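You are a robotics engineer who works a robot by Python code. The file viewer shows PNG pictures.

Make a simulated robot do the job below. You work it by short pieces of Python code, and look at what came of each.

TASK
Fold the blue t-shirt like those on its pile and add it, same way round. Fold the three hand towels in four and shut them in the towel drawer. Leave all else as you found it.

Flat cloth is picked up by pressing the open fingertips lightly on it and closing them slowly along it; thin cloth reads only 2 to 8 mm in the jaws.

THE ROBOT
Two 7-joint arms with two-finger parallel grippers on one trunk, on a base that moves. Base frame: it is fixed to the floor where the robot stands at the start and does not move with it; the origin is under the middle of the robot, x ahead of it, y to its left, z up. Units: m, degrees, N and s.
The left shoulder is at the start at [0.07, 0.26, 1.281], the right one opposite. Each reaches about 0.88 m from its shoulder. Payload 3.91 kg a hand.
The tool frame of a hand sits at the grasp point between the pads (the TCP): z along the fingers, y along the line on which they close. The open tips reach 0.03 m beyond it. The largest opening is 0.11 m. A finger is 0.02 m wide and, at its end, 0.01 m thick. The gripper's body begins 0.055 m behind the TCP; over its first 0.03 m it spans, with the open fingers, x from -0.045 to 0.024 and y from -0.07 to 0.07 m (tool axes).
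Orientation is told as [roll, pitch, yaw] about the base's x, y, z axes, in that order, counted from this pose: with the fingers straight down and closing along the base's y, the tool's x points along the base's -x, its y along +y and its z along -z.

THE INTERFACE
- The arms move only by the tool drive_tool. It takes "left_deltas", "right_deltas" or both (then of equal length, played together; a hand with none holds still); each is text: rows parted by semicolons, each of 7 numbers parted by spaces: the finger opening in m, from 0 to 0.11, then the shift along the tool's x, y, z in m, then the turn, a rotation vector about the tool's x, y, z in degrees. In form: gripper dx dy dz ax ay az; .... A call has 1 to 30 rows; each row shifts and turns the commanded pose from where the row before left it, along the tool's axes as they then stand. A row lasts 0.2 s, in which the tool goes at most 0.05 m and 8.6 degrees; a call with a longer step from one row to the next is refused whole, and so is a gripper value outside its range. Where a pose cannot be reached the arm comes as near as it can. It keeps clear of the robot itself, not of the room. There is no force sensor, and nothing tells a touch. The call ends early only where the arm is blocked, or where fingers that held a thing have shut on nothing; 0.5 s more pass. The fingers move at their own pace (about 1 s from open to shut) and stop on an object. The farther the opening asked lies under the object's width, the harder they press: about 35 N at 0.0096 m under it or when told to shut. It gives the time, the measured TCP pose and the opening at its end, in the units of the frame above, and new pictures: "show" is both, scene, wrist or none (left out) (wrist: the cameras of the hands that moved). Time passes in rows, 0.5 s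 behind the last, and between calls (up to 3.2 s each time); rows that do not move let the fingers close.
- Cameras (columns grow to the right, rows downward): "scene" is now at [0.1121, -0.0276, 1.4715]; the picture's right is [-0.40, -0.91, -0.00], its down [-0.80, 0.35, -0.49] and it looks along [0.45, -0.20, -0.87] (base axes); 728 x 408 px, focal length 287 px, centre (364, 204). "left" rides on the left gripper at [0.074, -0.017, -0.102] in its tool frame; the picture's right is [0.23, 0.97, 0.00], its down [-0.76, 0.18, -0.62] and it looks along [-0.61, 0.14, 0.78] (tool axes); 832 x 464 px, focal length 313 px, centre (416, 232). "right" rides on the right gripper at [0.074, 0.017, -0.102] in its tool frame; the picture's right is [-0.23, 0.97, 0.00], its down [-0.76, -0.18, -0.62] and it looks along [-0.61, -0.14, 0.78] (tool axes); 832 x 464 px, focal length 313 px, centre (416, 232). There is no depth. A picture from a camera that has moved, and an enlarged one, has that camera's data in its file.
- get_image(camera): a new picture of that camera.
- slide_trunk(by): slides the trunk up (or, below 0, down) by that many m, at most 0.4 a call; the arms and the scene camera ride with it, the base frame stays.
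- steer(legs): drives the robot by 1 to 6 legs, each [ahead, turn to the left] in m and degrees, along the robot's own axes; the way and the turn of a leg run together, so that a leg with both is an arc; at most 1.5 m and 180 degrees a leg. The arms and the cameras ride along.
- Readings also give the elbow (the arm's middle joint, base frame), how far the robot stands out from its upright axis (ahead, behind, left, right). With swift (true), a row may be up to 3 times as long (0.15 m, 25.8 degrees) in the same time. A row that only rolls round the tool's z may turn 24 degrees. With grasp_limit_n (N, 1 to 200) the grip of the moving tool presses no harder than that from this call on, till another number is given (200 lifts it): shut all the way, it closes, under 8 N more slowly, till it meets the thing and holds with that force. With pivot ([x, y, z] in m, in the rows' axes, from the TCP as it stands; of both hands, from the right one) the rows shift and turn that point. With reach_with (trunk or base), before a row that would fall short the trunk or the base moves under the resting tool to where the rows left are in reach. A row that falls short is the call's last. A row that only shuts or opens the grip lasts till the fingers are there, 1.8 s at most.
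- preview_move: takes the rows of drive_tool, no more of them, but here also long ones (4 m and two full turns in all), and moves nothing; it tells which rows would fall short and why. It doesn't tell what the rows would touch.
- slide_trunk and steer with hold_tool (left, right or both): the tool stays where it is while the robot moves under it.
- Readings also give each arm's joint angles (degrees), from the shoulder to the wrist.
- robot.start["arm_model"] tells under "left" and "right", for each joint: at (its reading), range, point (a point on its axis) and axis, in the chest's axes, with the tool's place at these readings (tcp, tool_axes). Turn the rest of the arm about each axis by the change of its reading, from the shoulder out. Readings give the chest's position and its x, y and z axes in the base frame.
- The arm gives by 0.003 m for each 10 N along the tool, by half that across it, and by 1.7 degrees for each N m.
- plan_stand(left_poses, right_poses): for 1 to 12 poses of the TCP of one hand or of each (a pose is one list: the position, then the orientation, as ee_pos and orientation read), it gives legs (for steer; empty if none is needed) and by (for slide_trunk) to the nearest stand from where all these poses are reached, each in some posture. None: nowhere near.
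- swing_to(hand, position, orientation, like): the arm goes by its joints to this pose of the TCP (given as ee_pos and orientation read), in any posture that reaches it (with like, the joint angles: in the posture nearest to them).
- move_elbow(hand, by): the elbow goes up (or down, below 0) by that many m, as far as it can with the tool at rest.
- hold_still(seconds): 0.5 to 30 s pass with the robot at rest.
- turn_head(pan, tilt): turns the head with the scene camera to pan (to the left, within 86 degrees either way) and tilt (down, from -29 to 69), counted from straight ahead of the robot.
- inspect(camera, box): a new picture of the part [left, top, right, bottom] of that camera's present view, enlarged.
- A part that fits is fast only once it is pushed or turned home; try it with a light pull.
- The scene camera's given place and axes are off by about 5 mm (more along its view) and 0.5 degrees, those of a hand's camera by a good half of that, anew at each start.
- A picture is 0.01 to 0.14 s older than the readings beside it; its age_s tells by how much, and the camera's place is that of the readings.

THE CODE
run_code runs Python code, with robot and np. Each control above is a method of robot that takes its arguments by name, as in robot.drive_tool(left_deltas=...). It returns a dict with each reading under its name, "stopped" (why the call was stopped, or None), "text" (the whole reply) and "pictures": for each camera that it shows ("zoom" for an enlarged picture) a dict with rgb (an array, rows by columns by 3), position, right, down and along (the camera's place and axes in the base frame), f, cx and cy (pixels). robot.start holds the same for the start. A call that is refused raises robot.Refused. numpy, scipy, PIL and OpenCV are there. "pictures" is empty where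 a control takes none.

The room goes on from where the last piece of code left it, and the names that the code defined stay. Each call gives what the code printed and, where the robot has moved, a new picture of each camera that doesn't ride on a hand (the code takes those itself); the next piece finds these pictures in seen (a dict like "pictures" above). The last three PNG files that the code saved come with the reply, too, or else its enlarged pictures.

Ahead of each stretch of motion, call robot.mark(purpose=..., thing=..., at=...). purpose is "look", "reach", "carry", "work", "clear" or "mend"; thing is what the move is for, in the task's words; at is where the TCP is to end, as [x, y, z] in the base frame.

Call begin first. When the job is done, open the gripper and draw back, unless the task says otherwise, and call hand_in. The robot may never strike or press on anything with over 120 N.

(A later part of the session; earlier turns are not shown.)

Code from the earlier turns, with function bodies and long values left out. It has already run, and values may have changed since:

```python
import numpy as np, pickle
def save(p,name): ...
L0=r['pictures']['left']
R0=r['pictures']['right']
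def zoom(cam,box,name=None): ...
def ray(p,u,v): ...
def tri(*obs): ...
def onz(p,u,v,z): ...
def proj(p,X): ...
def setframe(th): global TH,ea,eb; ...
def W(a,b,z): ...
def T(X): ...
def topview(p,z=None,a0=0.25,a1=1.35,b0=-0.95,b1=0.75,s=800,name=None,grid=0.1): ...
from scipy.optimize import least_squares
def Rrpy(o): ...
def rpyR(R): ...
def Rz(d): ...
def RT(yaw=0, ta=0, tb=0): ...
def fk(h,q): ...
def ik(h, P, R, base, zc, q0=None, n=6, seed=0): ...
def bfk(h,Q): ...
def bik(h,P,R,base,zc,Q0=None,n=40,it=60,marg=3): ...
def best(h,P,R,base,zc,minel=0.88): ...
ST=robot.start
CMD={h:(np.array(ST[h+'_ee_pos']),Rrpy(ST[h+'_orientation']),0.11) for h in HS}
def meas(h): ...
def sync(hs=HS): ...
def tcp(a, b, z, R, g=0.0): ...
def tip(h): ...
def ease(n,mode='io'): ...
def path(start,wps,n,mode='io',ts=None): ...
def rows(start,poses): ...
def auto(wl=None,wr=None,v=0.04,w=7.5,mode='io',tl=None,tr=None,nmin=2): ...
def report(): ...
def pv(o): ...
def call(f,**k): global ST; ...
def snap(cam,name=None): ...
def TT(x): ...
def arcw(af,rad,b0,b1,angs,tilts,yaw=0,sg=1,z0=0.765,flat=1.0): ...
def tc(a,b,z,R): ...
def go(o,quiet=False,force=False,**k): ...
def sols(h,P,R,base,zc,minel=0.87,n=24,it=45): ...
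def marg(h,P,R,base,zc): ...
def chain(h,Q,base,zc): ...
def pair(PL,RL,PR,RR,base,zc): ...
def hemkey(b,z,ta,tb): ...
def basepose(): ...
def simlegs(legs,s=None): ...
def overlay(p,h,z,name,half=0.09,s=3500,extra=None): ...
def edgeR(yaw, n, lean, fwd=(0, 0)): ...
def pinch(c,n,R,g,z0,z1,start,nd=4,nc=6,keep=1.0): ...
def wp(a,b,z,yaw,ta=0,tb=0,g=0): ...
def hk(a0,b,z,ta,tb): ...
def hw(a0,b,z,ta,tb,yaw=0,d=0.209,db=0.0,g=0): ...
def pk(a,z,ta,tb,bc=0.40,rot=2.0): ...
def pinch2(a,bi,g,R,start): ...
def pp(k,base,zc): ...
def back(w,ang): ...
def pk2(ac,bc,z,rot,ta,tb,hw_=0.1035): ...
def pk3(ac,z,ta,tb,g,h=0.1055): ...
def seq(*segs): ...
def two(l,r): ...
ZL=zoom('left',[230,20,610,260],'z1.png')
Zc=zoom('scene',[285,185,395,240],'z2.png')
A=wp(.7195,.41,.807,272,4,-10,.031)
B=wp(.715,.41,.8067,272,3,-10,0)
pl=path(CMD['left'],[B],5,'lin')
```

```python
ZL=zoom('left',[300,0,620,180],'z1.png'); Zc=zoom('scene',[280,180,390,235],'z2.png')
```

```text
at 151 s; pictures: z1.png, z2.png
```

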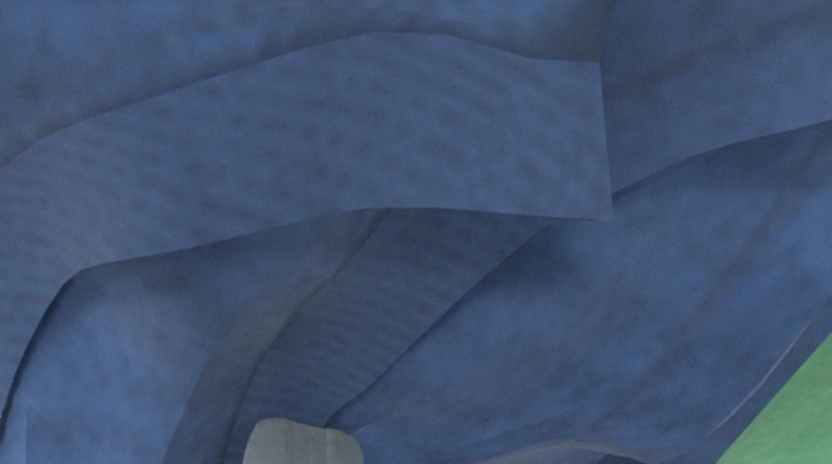

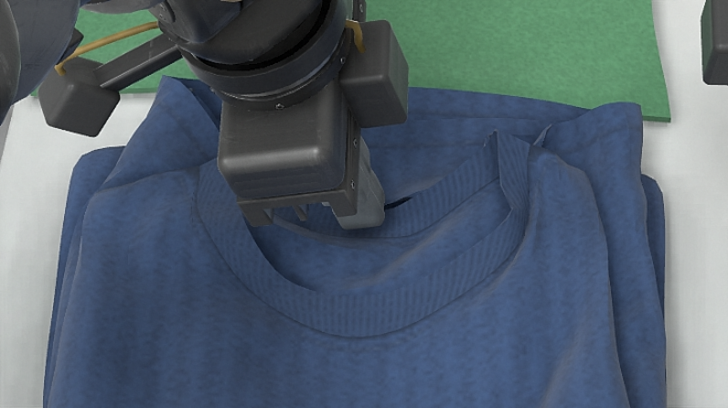

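```python
wl=[wp(.716,.42,.84,255,6,-8,.02),wp(.726,.468,.848,182,14,0,.034)]
o=auto(wl,None,v=0.03,w=8.3); go(o)
ZL2=zoom('left',[260,40,600,240],'z1.png')
```

```text
left tip [0.7266 0.4685 0.845 ] g 0.0331 err mm [ 0.6  0.6 -0.6] ang 0.3 q [80, 2, -125, 56, -46, -2, -33] el [0.5  0.59 1.27]
right tip [0.7303 0.2198 0.8513] g 0.0369 err mm [-0.3  0.2 -1.3] ang 0.1 q [43, 9, -31, 61, -72, -65, 10] el [0.47 0.03 1.1 ]
t 154.6 base [0.092 0.296] 6.3 chest z 1.3515 stopped None
at 155 s; pictures: scene, z1.png
```

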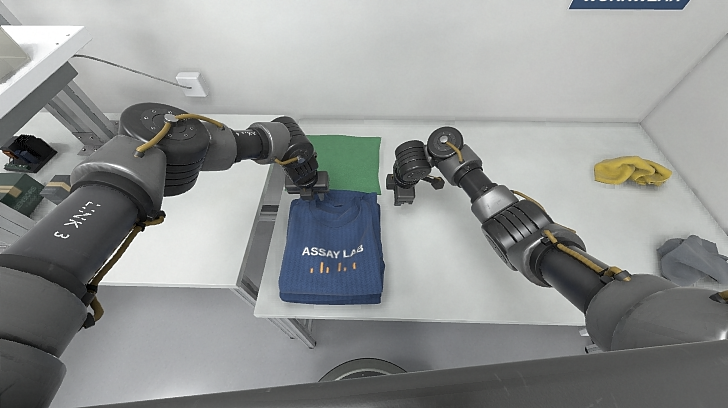

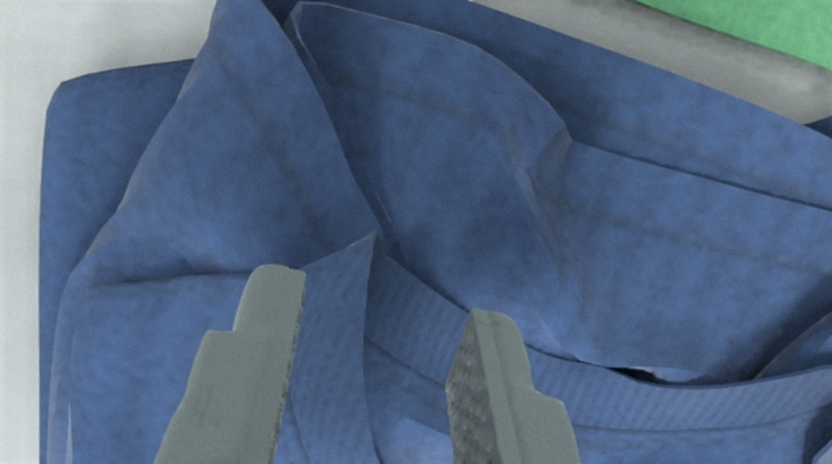

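```python
print('tip',TT(tri((ZL,611,219),(ZL2,376,234))),'base',TT(tri((ZL,600,62),(ZL2,300,270))))
```

```text
tip (array([0.7407, 0.4712, 0.8167]), [0.001, 0.001]) base (array([0.7288, 0.4869, 0.8194]), [0.0008, 0.0008])
at 155 s; pictures: none, as the robot has not moved
```

```python
A=wp(.722,.476,.8125,182,12,11,.034); B=wp(.722,.486,.8125,182,12,9,0)
pl=path(CMD['left'],[A],4); pl+=path(pl[-1],[B],5,'lin'); go({'left':pl+[pl[-1]]})
zoom('left',[260,60,600,250],'z1.png');
```

```text
left tip [0.7223 0.4853 0.8104] g 0.0027 err mm [ 0.2 -0.7  0. ] ang 0.1 q [72, -5, -122, 39, -54, -4, -42] el [0.49 0.54 1.22]
right tip [0.7302 0.2197 0.8513] g 0.0369 err mm [-0.4  0.  -1.2] ang 0.1 q [43, 9, -31, 61, -72, -65, 10] el [0.47 0.03 1.1 ]
t 156.6 base [0.092 0.296] 6.3 chest z 1.3515 stopped None
at 157 s; pictures: scene, z1.png
```

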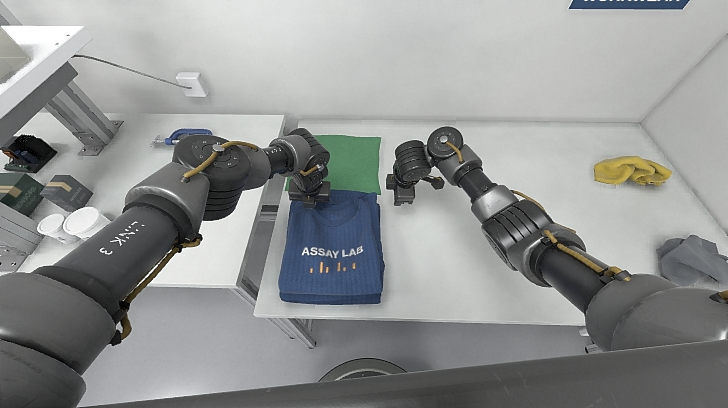

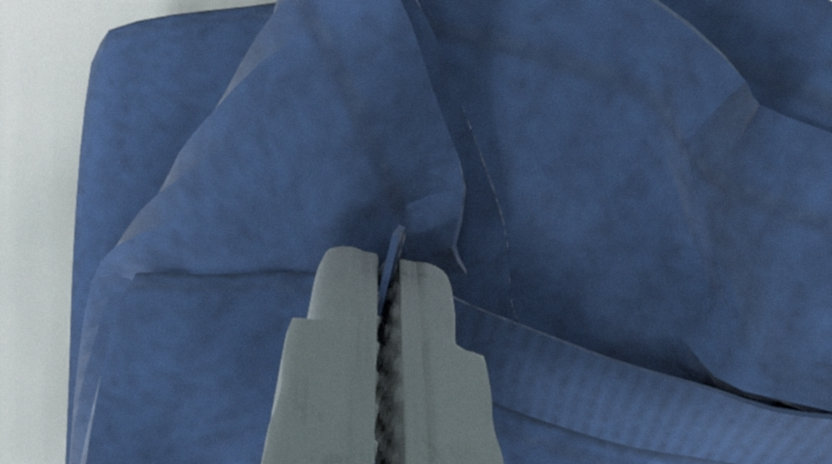

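```python
o=auto([wp(.73,.486,.832,182,13,5),wp(.762,.488,.836,182,17,2),wp(.768,.488,.825,182,18,2)],None,v=0.012); go(o)
zoom('left',[200,20,660,280],'z1.png'); Zh=zoom('scene',[255,170,415,315],'z2.png'); topview(Zh,z=0.815,a0=0.38,a1=0.84,b0=0.2,b1=0.6,s=2000,name='t1.png',grid=0.05);
```

```text
left tip [0.7681 0.4878 0.8213] g 0.0027 err mm [ 0.  -0.2 -0.6] ang 0.1 q [72, -2, -121, 36, -45, -2, -47] el [0.49 0.56 1.22]
right tip [0.7303 0.2195 0.8513] g 0.0369 err mm [-0.4 -0.1 -1.2] ang 0.1 q [43, 9, -31, 61, -72, -65, 10] el [0.47 0.03 1.1 ]
t 159.0 base [0.092 0.296] 6.3 chest z 1.3515 stopped None
at 159 s; pictures: scene, z1.png, z2.png, t1.png
```

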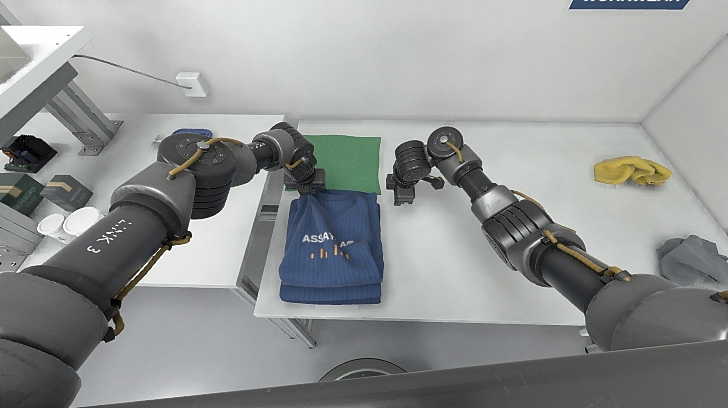

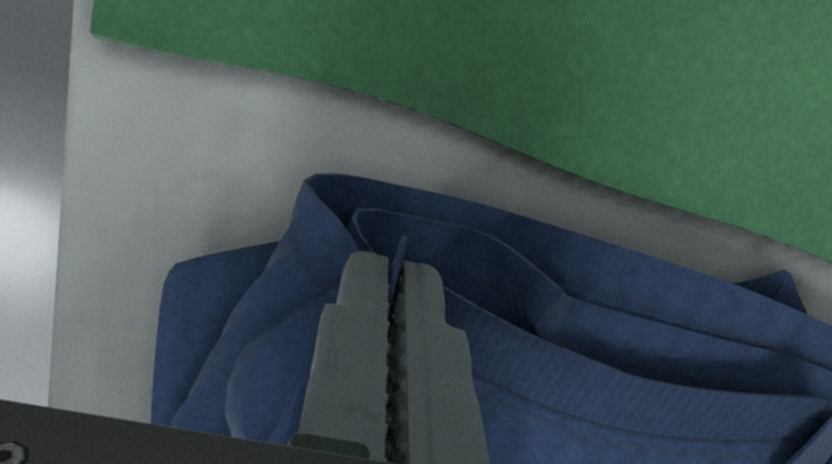

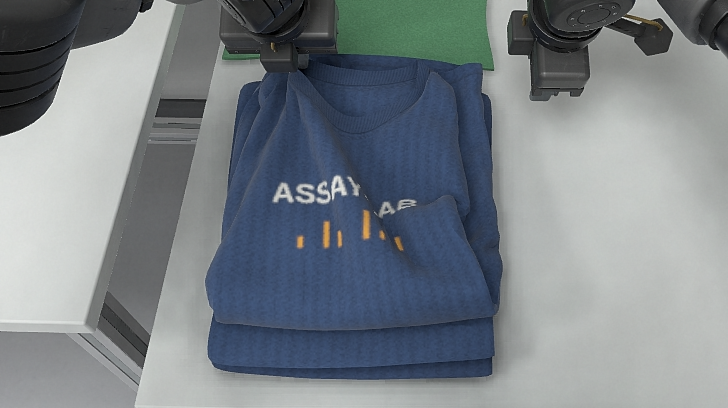

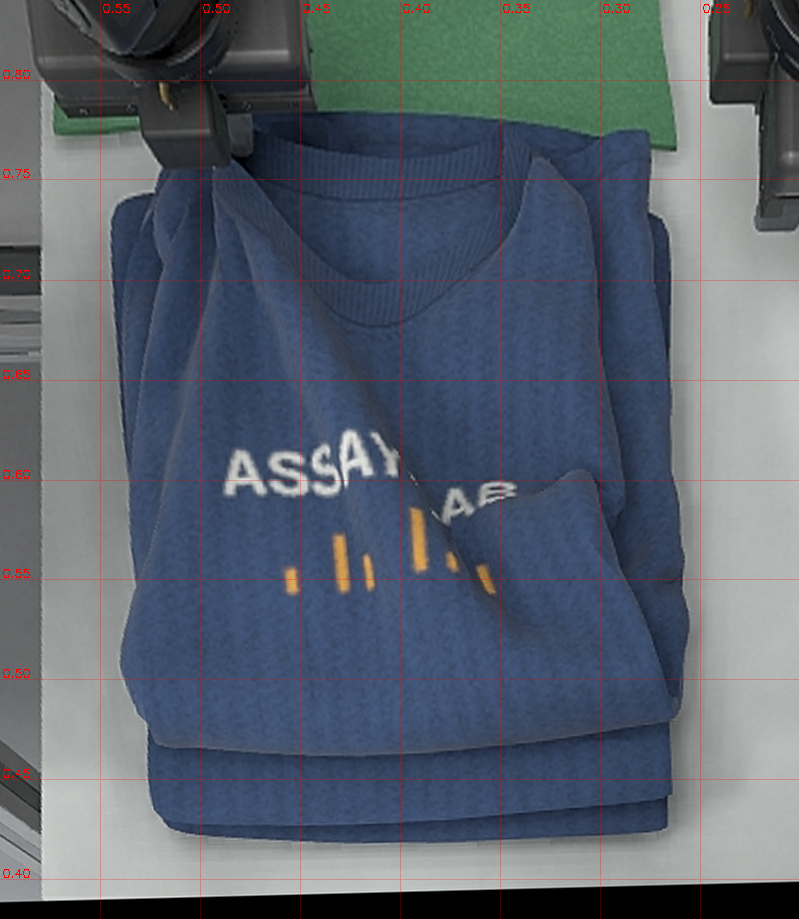

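```python
Zc=zoom('scene',[325,180,395,235],'z1.png'); R=snap('right','r.png'); L=snap('left','l.png')
```

```text
at 159 s; pictures: z1.png, r.png, l.png
```

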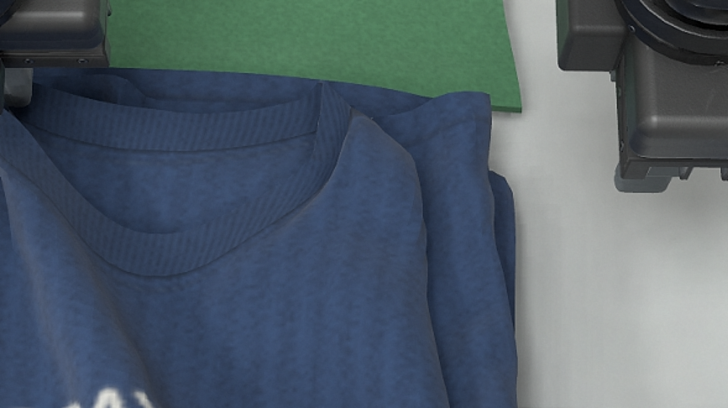

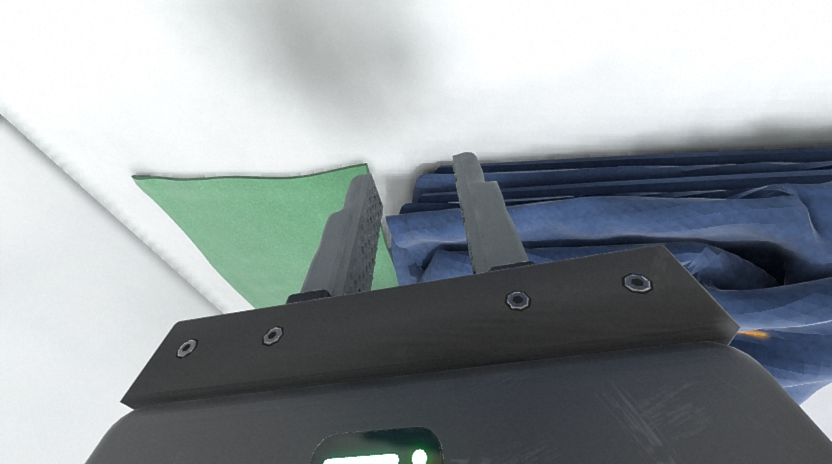

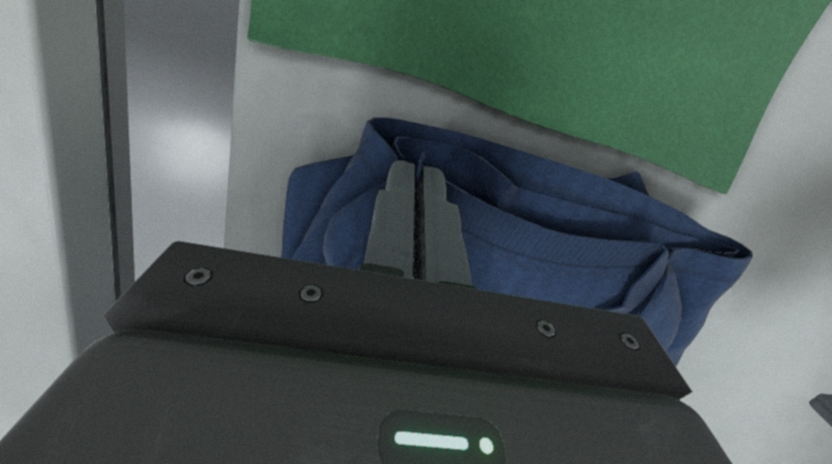

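```python
print('R tip',TT(tri((Zc,326,82),(L,668,249))),'R base',TT(tri((Zc,352,108),(L,672,262))))
A0=wp(.735,.30,.875,30,12,12,.036); A1=wp(.742,.334,.862,2,12,14,.036); A=wp(.742,.336,.822,2,12,14,.036); B=wp(.742,.336,.822,2,12,14,0)
pr=auto(None,[A0,A1,A],v=0.03,w=8.3)['right']; n1=len(pr); pr+=path(pr[-1],[B],4,'lin'); pr+=[pr[-1]]
pr+=path(pr[-1],[wp(.752,.334,.835,2,13,12),wp(.777,.33,.83,2,16,12)],5)
print(len(pr)); pv({'right':pr})
```

```text
R tip (array([0.7681, 0.3466, 0.8265]), [0.0018, 0.0018]) R base (array([0.7598, 0.3348, 0.8207]), [0.0009, 0.0009])
26
every row is in reach
at 159 s; pictures: scene
```

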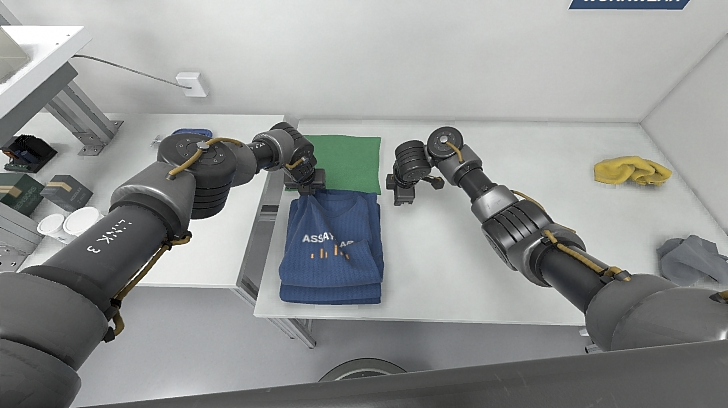

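```python
A0=wp(.735,.29,.875,35,12,0,.036); A1=wp(.746,.341,.858,2,12,-5,.036); A=wp(.748,.343,.8165,2,12,-6,.036); B=wp(.748,.338,.8165,2,12,-6,0)
pr=auto(None,[A0,A1,A],v=0.03,w=8.3)['right']; n1=len(pr)
pl=path(CMD['left'],[wp(.768,.484,.82,182,18,2,.03)],2,'lin'); pl+=path(pl[-1],[wp(.762,.49,.865,182,18,0,.036),wp(.70,.55,.90,190,18,0,.04)],n1-4); pl+=[pl[-1]]*2
go({'left':pl,'right':pr})
zoom('right',[250,50,590,250],'z1.png');
```

```text
left tip [0.7002 0.5497 0.8964] g 0.0407 err mm [ 0.1 -0.2 -0.5] ang 0.3 q [82, 22, -112, 79, -52, -17, -30] el [0.48 0.71 1.29]
right tip [0.7474 0.3428 0.8129] g 0.0338 err mm [-0.7 -0.1 -1.6] ang 0.2 q [52, -15, -36, 23, -18, -67, 57] el [0.48 0.19 1.15]
t 163.2 base [0.092 0.296] 6.3 chest z 1.3515 stopped None
at 163 s; pictures: scene, z1.png
```

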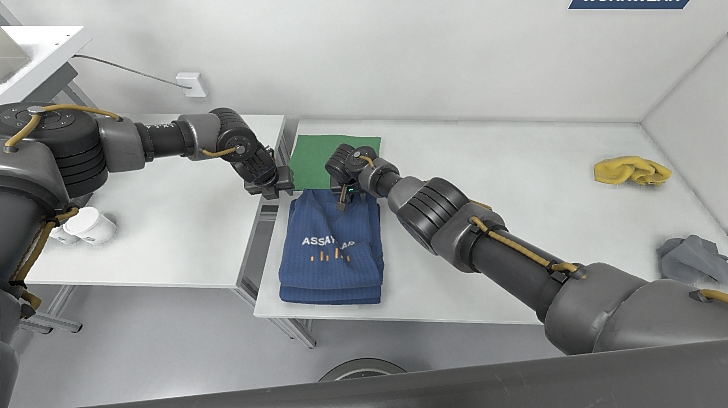

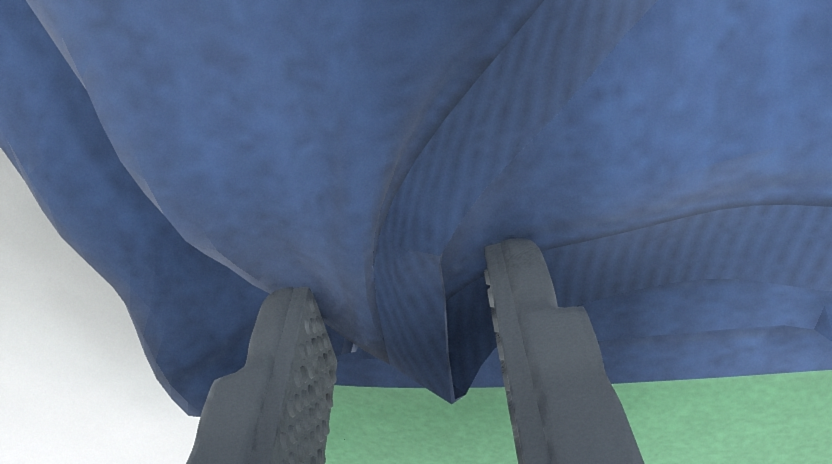

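```python
pr=path(CMD['right'],[B],4,'lin'); pr+=[pr[-1]]
pr+=path(pr[-1],[wp(.755,.336,.838,2,13,-3),wp(.775,.331,.838,2,16,0)],5)
go({'right':pr})
Zh=zoom('scene',[255,170,415,315],'z2.png'); zoom('right',[150,0,690,300],'z1.png');
```

```text
left tip [0.7002 0.5504 0.8961] g 0.0407 err mm [ 0.1  0.4 -0.8] ang 0.3 q [82, 22, -112, 79, -52, -17, -30] el [0.48 0.71 1.29]
right tip [0.7742 0.3312 0.8333] g 0.0038 err mm [-0.7  0.2 -1.9] ang 0.2 q [48, -9, -33, 36, -24, -68, 58] el [0.48 0.15 1.12]
t 165.6 base [0.092 0.296] 6.3 chest z 1.3513 stopped None
at 166 s; pictures: scene, z2.png, z1.png
```

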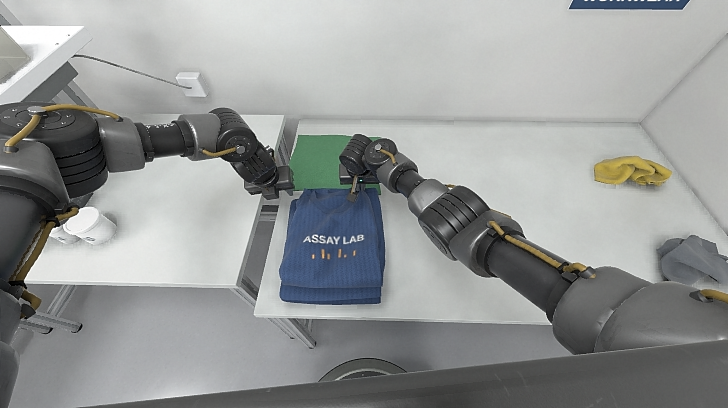

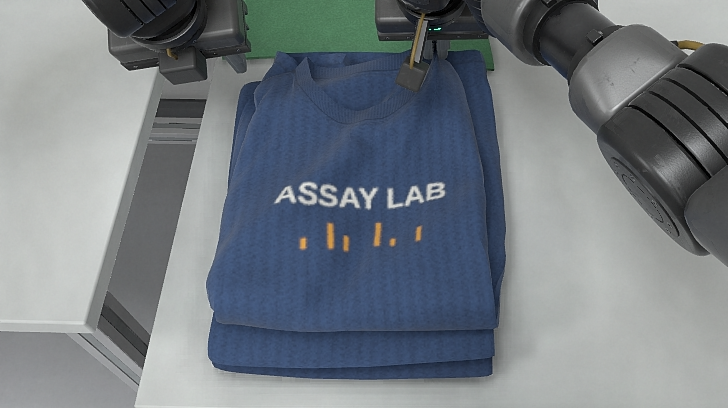

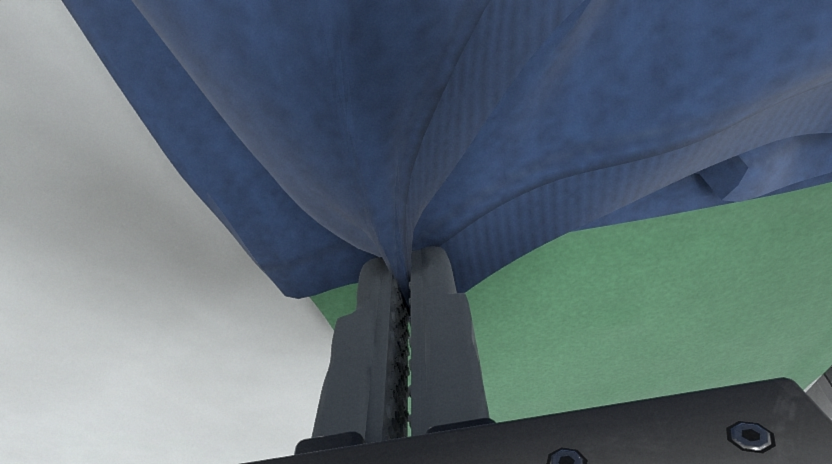

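```python
pr=path(CMD['right'],[wp(.774,.331,.824,2,16,0)],2); pr+=path(pr[-1],[wp(.774,.332,.824,2,16,0,.034)],2,'lin')
pr+=path(pr[-1],[wp(.772,.328,.868,2,17,0,.036),wp(.76,.21,.875,2,17,0,.04)],7)
robot.mark(purpose='clear',thing='the folded blue t-shirt (on its pile)',at=pr[-1][0].round(3).tolist())
go({'right':pr})
Zh=zoom('scene',[255,170,415,315],'z2.png'); topview(Zh,z=0.815,a0=0.38,a1=0.84,b0=0.2,b1=0.6,s=2000,name='t1.png',grid=0.05); snap('left','l.png');
```

```text
left tip [0.7002 0.5504 0.8961] g 0.0407 err mm [ 0.1  0.4 -0.8] ang 0.3 q [82, 22, -112, 79, -52, -17, -30] el [0.48 0.71 1.29]
right tip [0.7591 0.2102 0.8711] g 0.041 err mm [-0.8  0.4 -1. ] ang 0.4 q [36, 1, -14, 67, -44, -85, 60] el [0.44 0.07 1.06]
t 169.1 base [0.092 0.296] 6.3 chest z 1.351 stopped None
at 169 s; pictures: scene, z2.png, t1.png, l.png
```

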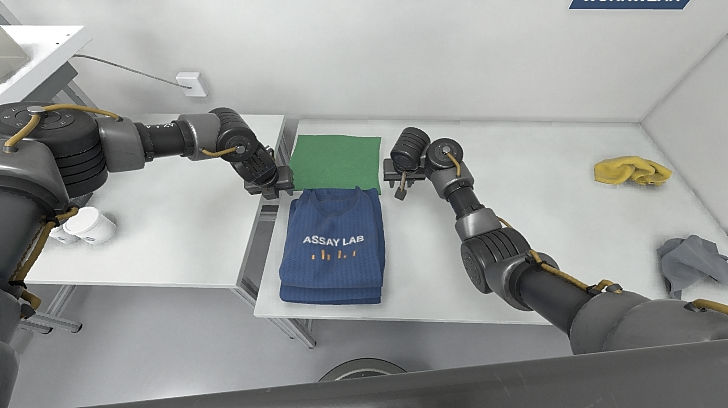

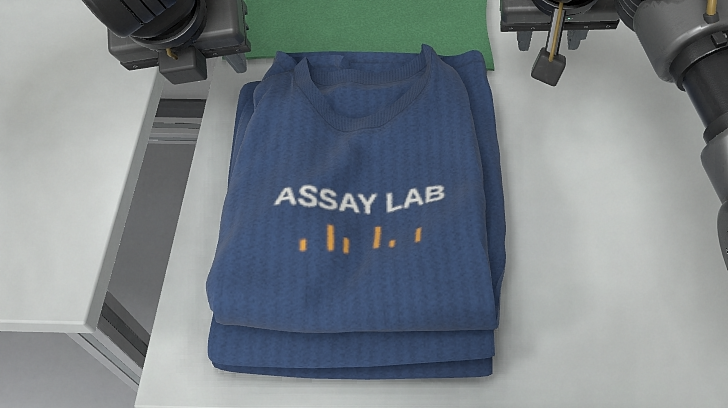

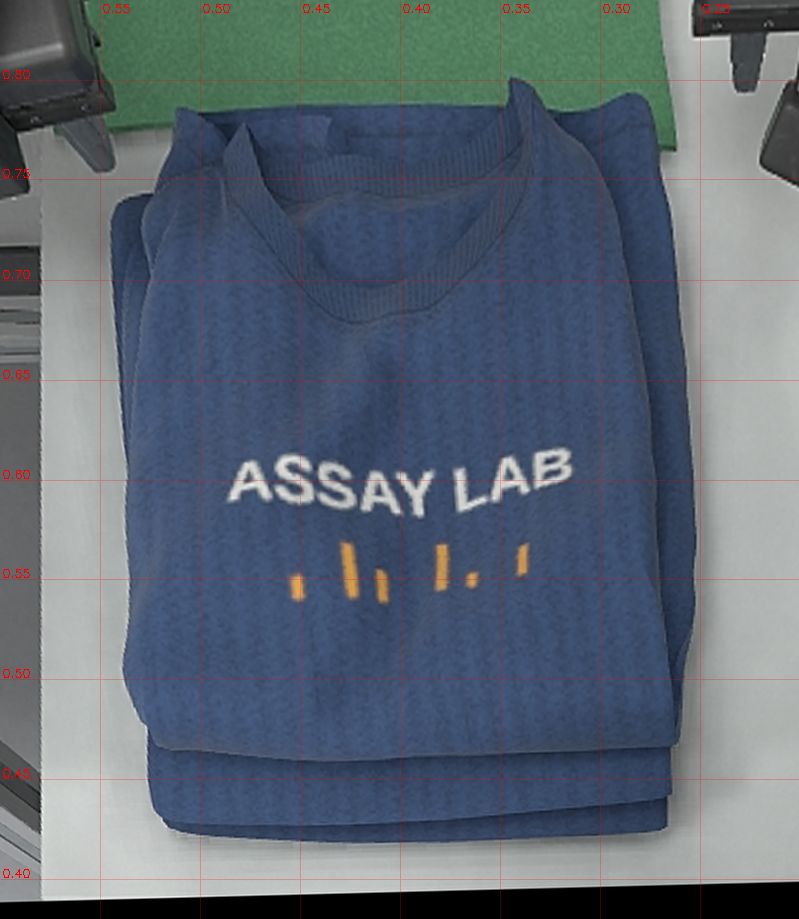

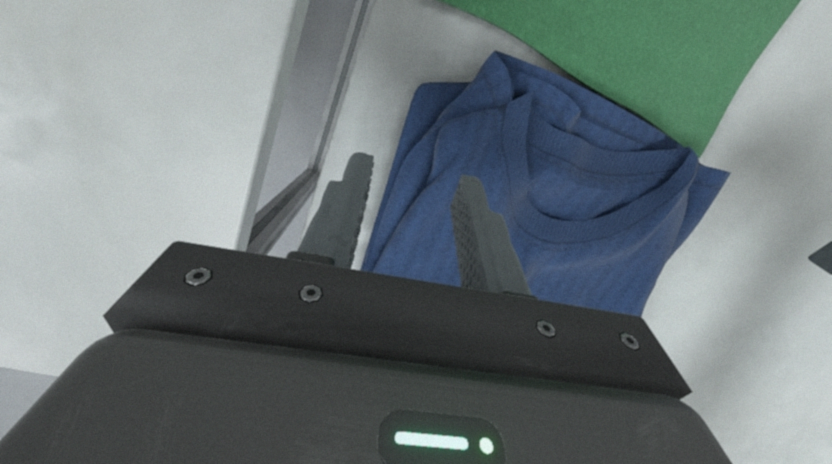

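```python
def mw(h,w,base,zc,minel=0.87): 
    Q,m=sols(h,w[0],w[1],base,zc,minel=minel); return int(m.max()) if len(m) else -1
for base in [(0.24,0.0,-20),(0.22,-0.05,-15),(0.24,0.03,-25),(0.2,-0.05,-25)]:
  for zc in (1.35,1.28):
    print(base,zc)
    print('  green',[mw('left',w,base,zc) for w in [wp(.945,.28,.762,180,20),wp(.94,-.1,.78,180,25),wp(.94,-.2,.78,180,30)]],'near corners',mw('left',wp(.81,.2,.762,270),base,zc),mw('right',wp(.81,-.08,.762,90),base,zc))
    print('  fold L',[mw('left',wp(a,0,z,270,t),base,zc) for a,z,t in[(.57,.78,10),(.7,.9,5),(.85,.78,5),(.9,.78,15)]],'R',[mw('right',wp(a,-.29,z,90,t),base,zc) for a,z,t in[(.57,.78,10),(.7,.9,5),(.85,.78,5),(.9,.78,15)]])
    print('  handle',[[mw('right',wp(a,-.54,.645,90,t),base,zc,.7) for a in(.37,.22,.08)] for t in (40,60)],'place',[mw('right',wp(.25,b,z,0,0),base,zc,.7) for b in(-.4,-.55,-.68) for z in (.65,.95)],'yellow',mw('right',wp(.89,-.5,.762,0,20),base,zc))
```

```text
(0.24, 0.0, -20) 1.35
  green [49, 24, -1] near corners 19 -1
  fold L [19, 7, 26, 33] R [24, 6, -1, -1]
  handle [[60, 40, 31], [42, 13, -1]] place [46, -1, 53, 10, 47, 35] yellow -1
(0.24, 0.0, -20) 1.28
  green [41, 30, 12] near corners 6 -1
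  fold L [6, 8, 13, 25] R [11, 3, 13, 8]
  handle [[57, 36, 24], [44, 16, 16]] place [31, -1, 45, 4, 39, 30] yellow -1
(0.22, -0.05, -15) 1.35
  green [44, 20, -1] near corners 22 -1
  fold L [21, 10, 27, 35] R [23, 7, -1, -1]
  handle [[56, 38, 26], [46, 19, -1]] place [43, -1, 54, 3, 54, 24] yellow -1
(0.22, -0.05, -15) 1.28
  green [43, 28, 10] near corners 9 -1
  fold L [8, 8, 16, 29] R [11, 3, 14, 11]
  handle [[51, 33, 15], [42, 21, 22]] place [28, -1, 40, -1, 48, 19] yellow -1
(0.24, 0.03, -25) 1.35
  green [47, 28, -1] near corners 18 -1
  fold L [18, 7, 28, 33] R [22, 5, -1, -1]
  handle [[61, 52, 34], [36, 10, -1]] place [49, -1, 45, 17, 43, 27] yellow -1
(0.24, 0.03, -25) 1.28
  green [43, 30, 15] near corners 6 -1
  fold L [5, 8, 12, 24] R [11, 3, -1, -1]
  handle [[61, 51, 32], [56, 30, 15]] place [34, -1, 42, 11, 50, 28] yellow -1
(0.2, -0.05, -25) 1.35
  green [49, 37, 11] near corners 21 -1
  fold L [22, 6, 27, 37] R [19, 9, -1, -1]
  handle [[68, 54, 40], [53, 39, 9]] place [46, -1, 43, 6, 39, 24] yellow -1
(0.2, -0.05, -25) 1.28
  green [45, 36, 28] near corners 6 -1
  fold L [9, 7, 13, 26] R [11, 3, -1, -1]
  handle [[51, 49, 36], [51, 36, 14]] place [26, -1, 42, -1, 48, 23] yellow -1
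at 169 s; pictures: none, as the robot has not moved
```

```python
for base in [(0.26,-0.05,-8),(0.27,-0.1,-5),(0.25,-0.02,-10),(0.28,-0.05,0)]:
  for zc in (1.33,):
    print(base,zc)
    print('  green',[mw('left',w,base,zc) for w in [wp(.945,.28,.762,180,20),wp(.94,-.1,.78,180,25),wp(.94,-.2,.78,180,30)]],'near corners',mw('left',wp(.81,.15,.762,270),base,zc),mw('right',wp(.81,-.15,.762,90),base,zc))
    print('  fold L',[mw('left',wp(a,0.07,z,270,t),base,zc) for a,z,t in[(.57,.78,10),(.7,.9,5),(.85,.78,5),(.9,.78,15)]],'R',[mw('right',wp(a,-.23,z,90,t),base,zc) for a,z,t in[(.57,.78,10),(.7,.9,5),(.85,.78,5),(.9,.78,15)]])
    print('  handle',[[mw('right',wp(a,-.54,.645,90,t),base,zc,.7) for a in(.37,.22,.08)] for t in (35,50)],'place',[mw('right',wp(.25,b,z,0,0),base,zc,.7) for b in(-.4,-.55,-.68) for z in (.65,.85)],'yellow',mw('right',wp(.89,-.5,.762,0,20),base,zc))
```

```text
(0.26, -0.05, -8) 1.33
  green [46, 17, -1] near corners 18 14
  fold L [20, 7, 20, 29] R [20, 6, 20, 23]
  handle [[42, 28, 20], [36, 22, -1]] place [38, -1, 43, 13, 46, 34] yellow 33
(0.27, -0.1, -5) 1.33
  green [44, 23, 3] near corners 18 13
  fold L [21, 6, 21, 30] R [19, 9, 18, 24]
  handle [[35, 19, 17], [25, 22, -1]] place [38, -1, 43, 8, 43, 26] yellow 40
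(0.25, -0.02, -10) 1.33
  green [44, 11, -1] near corners 18 12
  fold L [18, 8, 24, 32] R [20, 7, 21, 21]
  handle [[47, 35, 22], [40, 25, -1]] place [39, -1, 44, 17, 52, 39] yellow 23
(0.28, -0.05, 0) 1.33
  green [44, 3, -1] near corners 19 18
  fold L [19, 7, 21, 29] R [21, 8, 20, 27]
  handle [[33, 22, 12], [27, 19, -1]] place [41, -1, 43, 17, 44, 37] yellow 43
at 169 s; pictures: none, as the robot has not moved
```

```python
def solve_legs(goal,d1,d3):
    f=lambda x:(simlegs([[d1,x[0]],[x[1],0],[d3,x[2]]])[-1]-goal)*[100,100,1]
    x=least_squares(f,[-70,.25,60]).x; return [[d1,float(x[0])],[float(x[1]),0],[d3,float(x[2])]]
legs=solve_legs(np.array([.26,-.06,-8]),.07,.09); print(legs)
tr=simlegs(legs); b0=basepose()
def ride(P,s): 
    p=T(P)[:2]-b0[:2]; t=np.radians(s[2]-b0[2]); return s[:2]+np.array([[np.cos(t),-np.sin(t)],[np.sin(t),np.cos(t)]])@p
print('min b',[min(ride(P,s)[1] for s in tr).round(3) for P in (meas('right')[0],meas('left')[0],np.array(ST['right_elbow']))],'end',ride(meas('left')[0],tr[-1]),ride(meas('right')[0],tr[-1]))
robot.mark(purpose='reach',thing='the green hand towel',at=W(.945,.28,.79).round(3).tolist())
call(robot.steer,legs=legs)
S=snap('scene'); topview(S,z=0.764,a0=0.35,a1=1.25,b0=-0.85,b1=0.65,s=900,name='t1.png');
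```

```text
[[0.07, -84.46869874307724], [0.2664111370298955, 0], [0.09, 70.1686987430772]]
min b [np.float64(-0.672), np.float64(-0.574), np.float64(-0.449)] end [0.90322963 0.03861785] [ 0.8769845  -0.30563861]
left tip [0.9016 0.011  0.8958] g 0.0407 err mm [0. 0. 0.] ang 0.0 q [82, 22, -112, 79, -52, -17, -30] el [0.73 0.23 1.29]
right tip [ 0.861  -0.3315  0.8707] g 0.041 err mm [0. 0. 0.] ang 0.0 q [36, 1, -14, 68, -44, -84, 60] el [ 0.51 -0.37  1.06]
t 178.1 base [ 0.247 -0.058] -10.5 chest z 1.3511 stopped None
at 178 s; pictures: scene, t1.png
```

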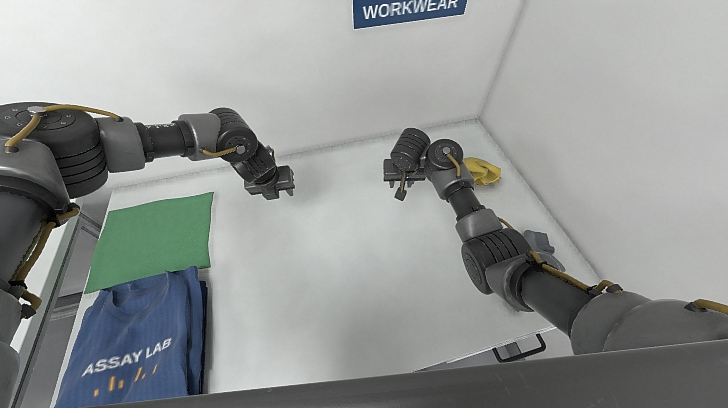

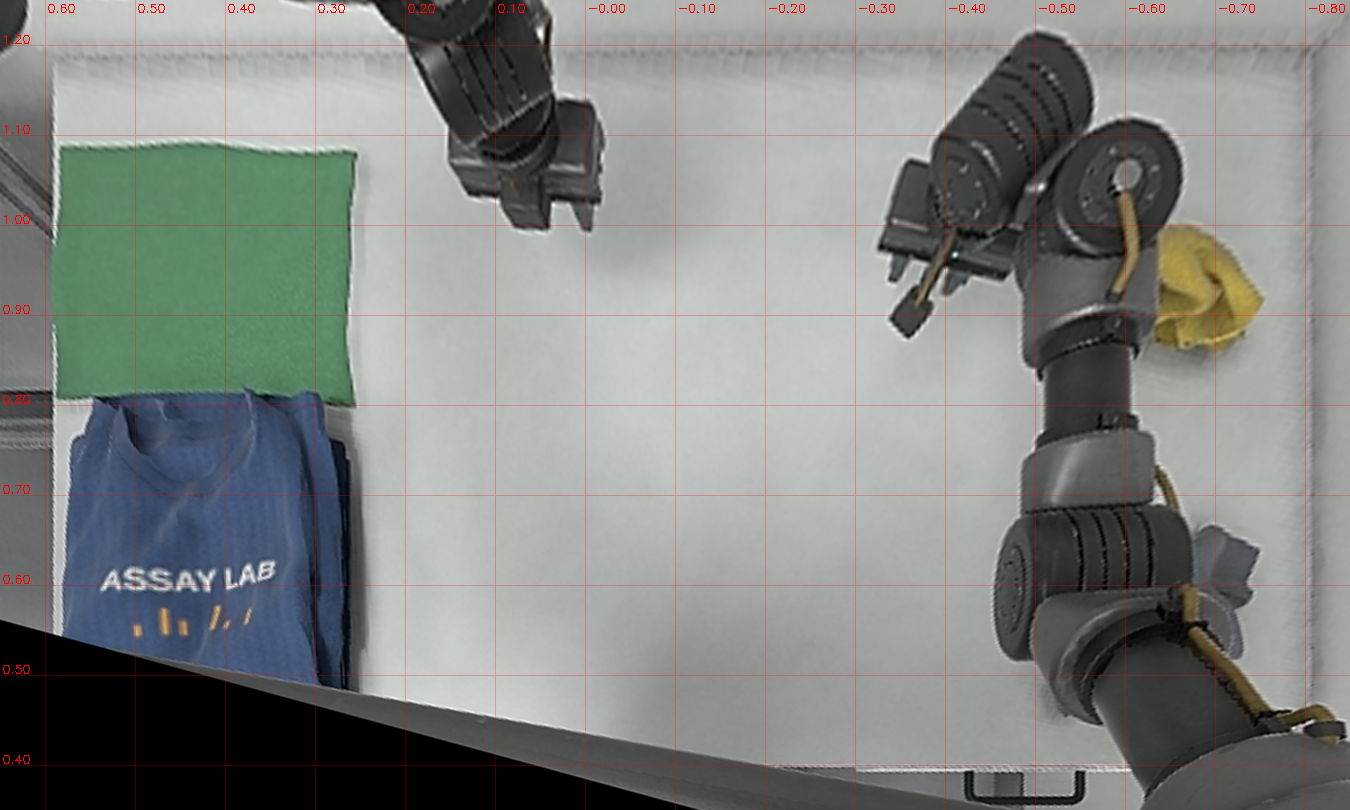

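```python
wl=[wp(.92,.2,.88,182,19,0,.08),wp(.945,.335,.80,180,20,0,.10)]
wr=[wp(.55,-.43,.885,40,22,0,.035),wp(.34,-.53,.84,80,33,0,.032),wp(.315,-.54,.70,90,43,0,.032)]
o=auto(wl,wr,v=0.048,w=8.3); print(len(o['left']))
robot.mark(purpose='reach',thing='the towel drawer (handle)',at=W(.35,-.54,.665).round(3).tolist())
go(o)
R=snap('right','r.png'); L=snap('left','l.png')
```

```text
24
NOT RUN: right hand would fall short: row 15, 16, 17, 18, 19, 20, 21, 22, 23, 24 (row 15: joint 5, 7 at its end (1 is at the shoulder); short by 0.03 m and 5.0 degrees; another posture of the arm reaches the last pose; with reach_with the robot looks for a place from which the rows are in reach)
Traceback (most recent call last):
  File "code115", line 6, in <module>
    go(o)
    ~~^^^
  File "code37", line 10, in go
    print('NOT RUN:',t); raise Exception('out of reach')
                         ^^^^^^^^^^^^^^^^^^^^^^^^^^^^^^^
Exception: out of reach
at 178 s; pictures: scene
```

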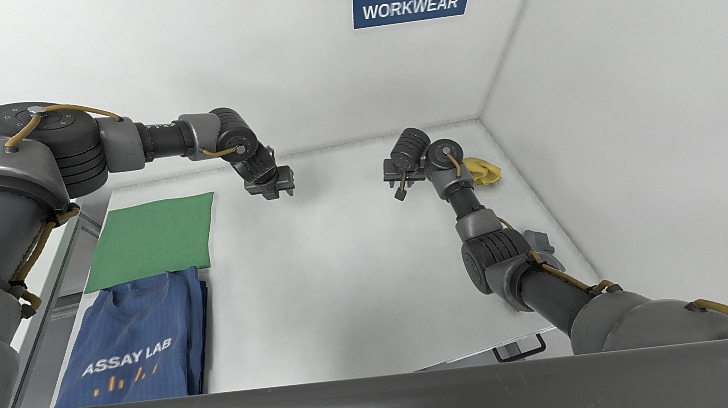

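```python
bp=basepose()
for w in [wp(.34,-.53,.86,90,30),wp(.365,-.54,.645,90,43),wp(.10,-.54,.645,90,43)]:
    Q,m=sols('right',w[0],w[1],bp,1.35,minel=.7,n=40); i=np.argsort(-m)
    el=chain('right',Q,bp,1.35)[:,2]
    for k in i[::max(1,len(i)//4)][:4]: print(int(m[k]),Q[k].round(0),T(el[k]).round(2))
    print()
for wr in ([wp(.70,-.50,.875,30,22,-15,.035),wp(.5,-.58,.87,60,25,-15,.035),wp(.34,-.56,.83,80,33,-5,.032),wp(.315,-.54,.70,90,43,0,.032)],
           [wp(.70,-.45,.875,30,25,10,.035),wp(.5,-.53,.87,60,25,10,.035),wp(.34,-.54,.83,80,33,5,.032),wp(.315,-.54,.70,90,43,0,.032)]):
    o=auto(None,wr,v=0.048,w=8.3); pv(o)
```

```text
16 [   7.   85. -109.  127.   48.  -26.  -38.] [ 0.2  -0.69  1.29]
16 [-41.  85. -57. 127.  42. -26. -38.] [ 0.17 -0.69  1.29]
7 [-44.  12.  54. 127. -77. -28. -48.] [ 0.01 -0.38  1.08]
3 [  37.   83. -144.  127.   54.  -26.  -37.] [ 0.22 -0.7   1.28]

39 [-13.  51. -79.  70.  45.  -1. -26.] [ 0.17 -0.59  1.09]
23 [   4.   49. -116.   65.   61.  -14.  -10.] [ 0.23 -0.59  1.08]
10 [  12.   46. -136.   62.   68.  -23.   -2.] [ 0.26 -0.58  1.07]
5 [150. 136. 141.  73.  21.   8. -45.] [ 0.1  -0.55  1.09]

17 [ -37.   27.   16.   20.  -48.   53. -115.] [ 0.06 -0.47  1.07]
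15 [-37.  25. -38.  17.  49.  54. -25.] [ 0.06 -0.43  1.05]
15 [-37.  24. -38.  17.  49.  54. -25.] [ 0.06 -0.43  1.05]
15 [-37.  24. -38.  17.  49.  54. -25.] [ 0.06 -0.43  1.05]

right hand would fall short: row 14, 16, 17, 18, 19, 20, 21, 22, 23, 24, 25 (row 14: the arm would meet the robot's body; short by 0.02 m and 3.0 degrees; another posture of the arm reaches the last pose; with reach_with the robot looks for a place from which the rows are in reach)
right hand would fall short: row 8, 9, 10, 11, 12, 13, 14, 15, 16, 17, 18, 19 (row 8: the arm would meet the robot's body; short by 0.016 m and 3.0 degrees; another posture of the arm reaches the last pose; with reach_with the robot looks for a place from which the rows are in reach)
at 178 s; pictures: scene
```

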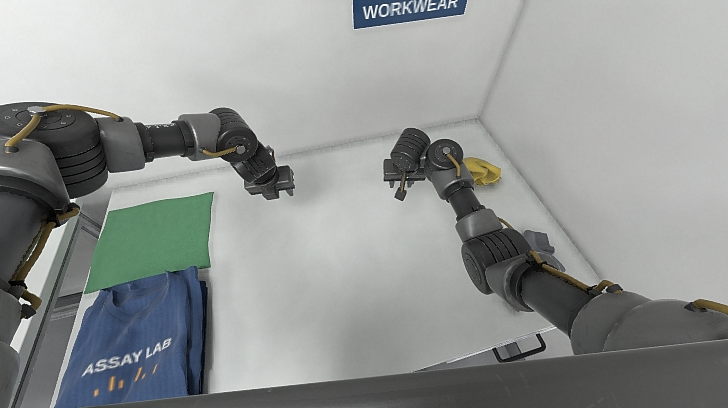

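```python
call(robot.move_elbow,hand='right',by=0.2)
wr=[wp(.55,-.45,.88,40,22,0,.035),wp(.34,-.53,.83,80,33,0,.032),wp(.315,-.54,.70,90,43,0,.032)]
o=auto(wl,wr,v=0.048,w=8.3); pv(o)
```

```text
left tip [0.9017 0.011  0.8958] g 0.0407 err mm [0. 0. 0.] ang 0.0 q [82, 22, -112, 79, -52, -17, -30] el [0.73 0.23 1.29]
right tip [ 0.8608 -0.3314  0.8706] g 0.041 err mm [0. 0. 0.] ang 0.0 q [78, 12, -111, 64, -56, -16, 147] el [ 0.62 -0.45  1.26]
t 180.8 base [ 0.247 -0.058] -10.5 chest z 1.3507 stopped None
every row is in reach
at 181 s; pictures: scene
```

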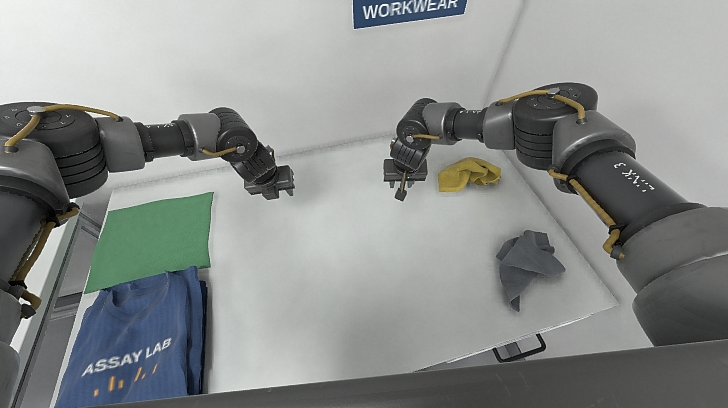

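```python
ZY2=zoom('scene',[430,145,510,200]); ZG2=zoom('scene',[470,222,590,318])
save(ZY2,'z1.png'); save(ZG2,'z2.png')
go(o)
R=snap('right','r.png'); L=snap('left')
```

```text
left tip [0.9446 0.3345 0.7966] g 0.0996 err mm [-0.3 -0.5  0. ] ang 0.4 q [70, 43, -119, 56, -29, -1, -58] el [0.67 0.37 1.24]
right tip [ 0.3151 -0.5409  0.7013] g 0.0319 err mm [ 0.  -1.1  1.4] ang 0.3 q [-1, 57, -115, 79, 68, -12, -20] el [ 0.2  -0.62  1.12]
t 186.1 base [ 0.247 -0.058] -10.5 chest z 1.3506 stopped None
at 186 s; pictures: scene, z1.png, z2.png, r.png
```

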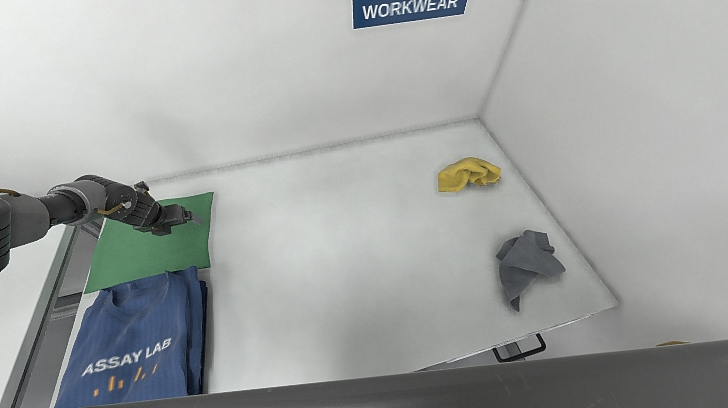

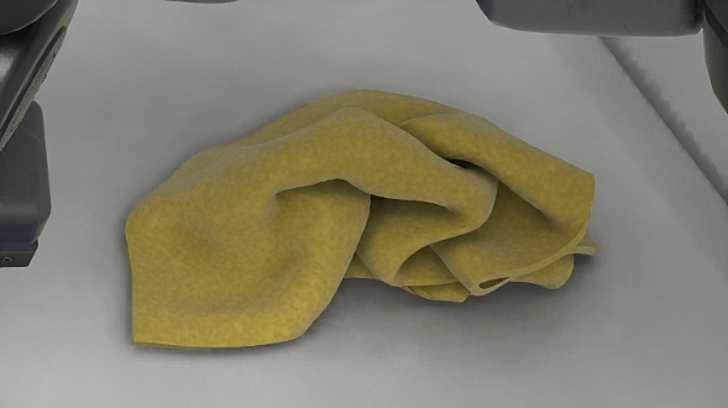

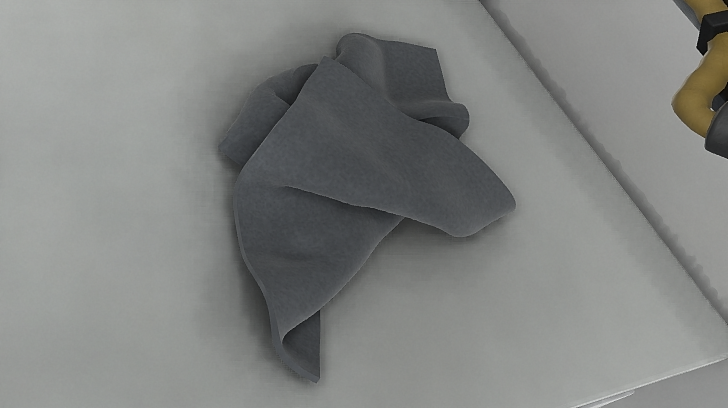

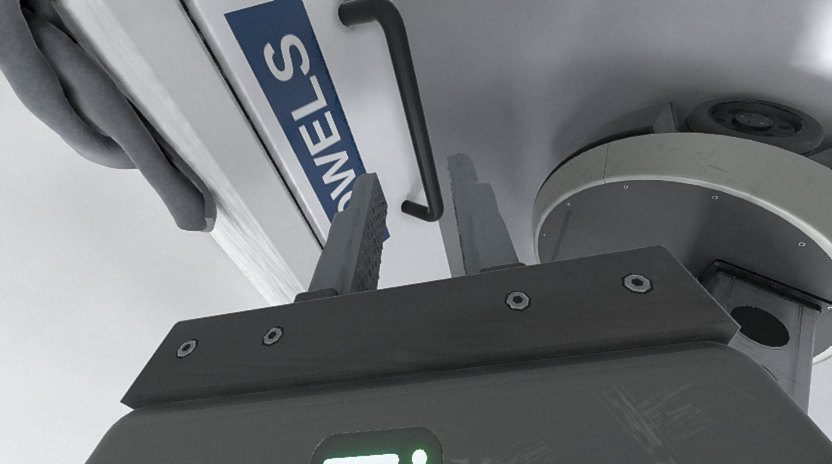

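```python
print(TT(tri((R,434,212),(R0,505,194),(L0,92,134))),TT(tri((R,386,12),(R0,411,256))),'foot',TT(tri((R,405,207),(R0,524,211))),TT(tri((R,346,14),(R0,424,273))))
for a in (0.355,0.36,0.365): 
    o_,d_=ray(R,410,95); t=(a-o_@ea)/(d_@ea); print(T(o_+t*d_).round(4))
```

```text
(array([ 0.3644, -0.4712,  0.649 ]), [0.0006, 0.0014, 0.0016]) (array([ 0.3671, -0.6058,  0.646 ]), [0.0004, 0.0004]) foot (array([ 0.3977, -0.4677,  0.6504]), [0.0003, 0.0003]) (array([ 0.3953, -0.6097,  0.6519]), [0.0002, 0.0002])
[ 0.355  -0.5649  0.6542]
[ 0.36   -0.5632  0.6496]
[ 0.365  -0.5614  0.6451]
at 186 s; pictures: none, as the robot has not moved
```

```python
A=wp(.369,-.54,.6405,90,44,0,.032); B=wp(.369,-.54,.6405,90,44,0,0.0)
pr=path(CMD['right'],[A],5); pr+=[B]
go({'right':pr}); zoom('right',[270,70,570,240],'z1.png')
robot.mark(purpose='work',thing='the towel drawer (pull it open)',at=wp(.13,-.54,.64,90,40)[0].round(3).tolist())
go({'right':path(CMD['right'],[wp(.329,-.54,.6405,90,44)],4,'i')})
snap('right','r.png');
```

```text
left tip [0.9448 0.3347 0.7965] g 0.0996 err mm [-0.1 -0.3 -0.1] ang 0.3 q [70, 43, -119, 56, -29, -1, -58] el [0.67 0.37 1.24]
right tip [ 0.3696 -0.541   0.6421] g 0.0118 err mm [ 0.6 -1.1  1.5] ang 0.3 q [1, 48, -110, 63, 59, -10, -12] el [ 0.22 -0.59  1.08]
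t 188.2 base [ 0.247 -0.058] -10.5 chest z 1.3506 stopped None
left tip [0.9446 0.3344 0.7969] g 0.0996 err mm [-0.3 -0.6  0.3] ang 0.3 q [70, 43, -119, 56, -29, -1, -58] el [0.67 0.37 1.24]
right tip [ 0.33   -0.5409  0.6421] g 0.0118 err mm [ 0.9 -0.9  1.5] ang 0.5 q [-3, 47, -112, 59, 64, -10, -10] el [ 0.2  -0.58  1.07]
t 189.5 base [ 0.247 -0.058] -10.5 chest z 1.3507 stopped None
at 189 s; pictures: scene, z1.png, r.png
```

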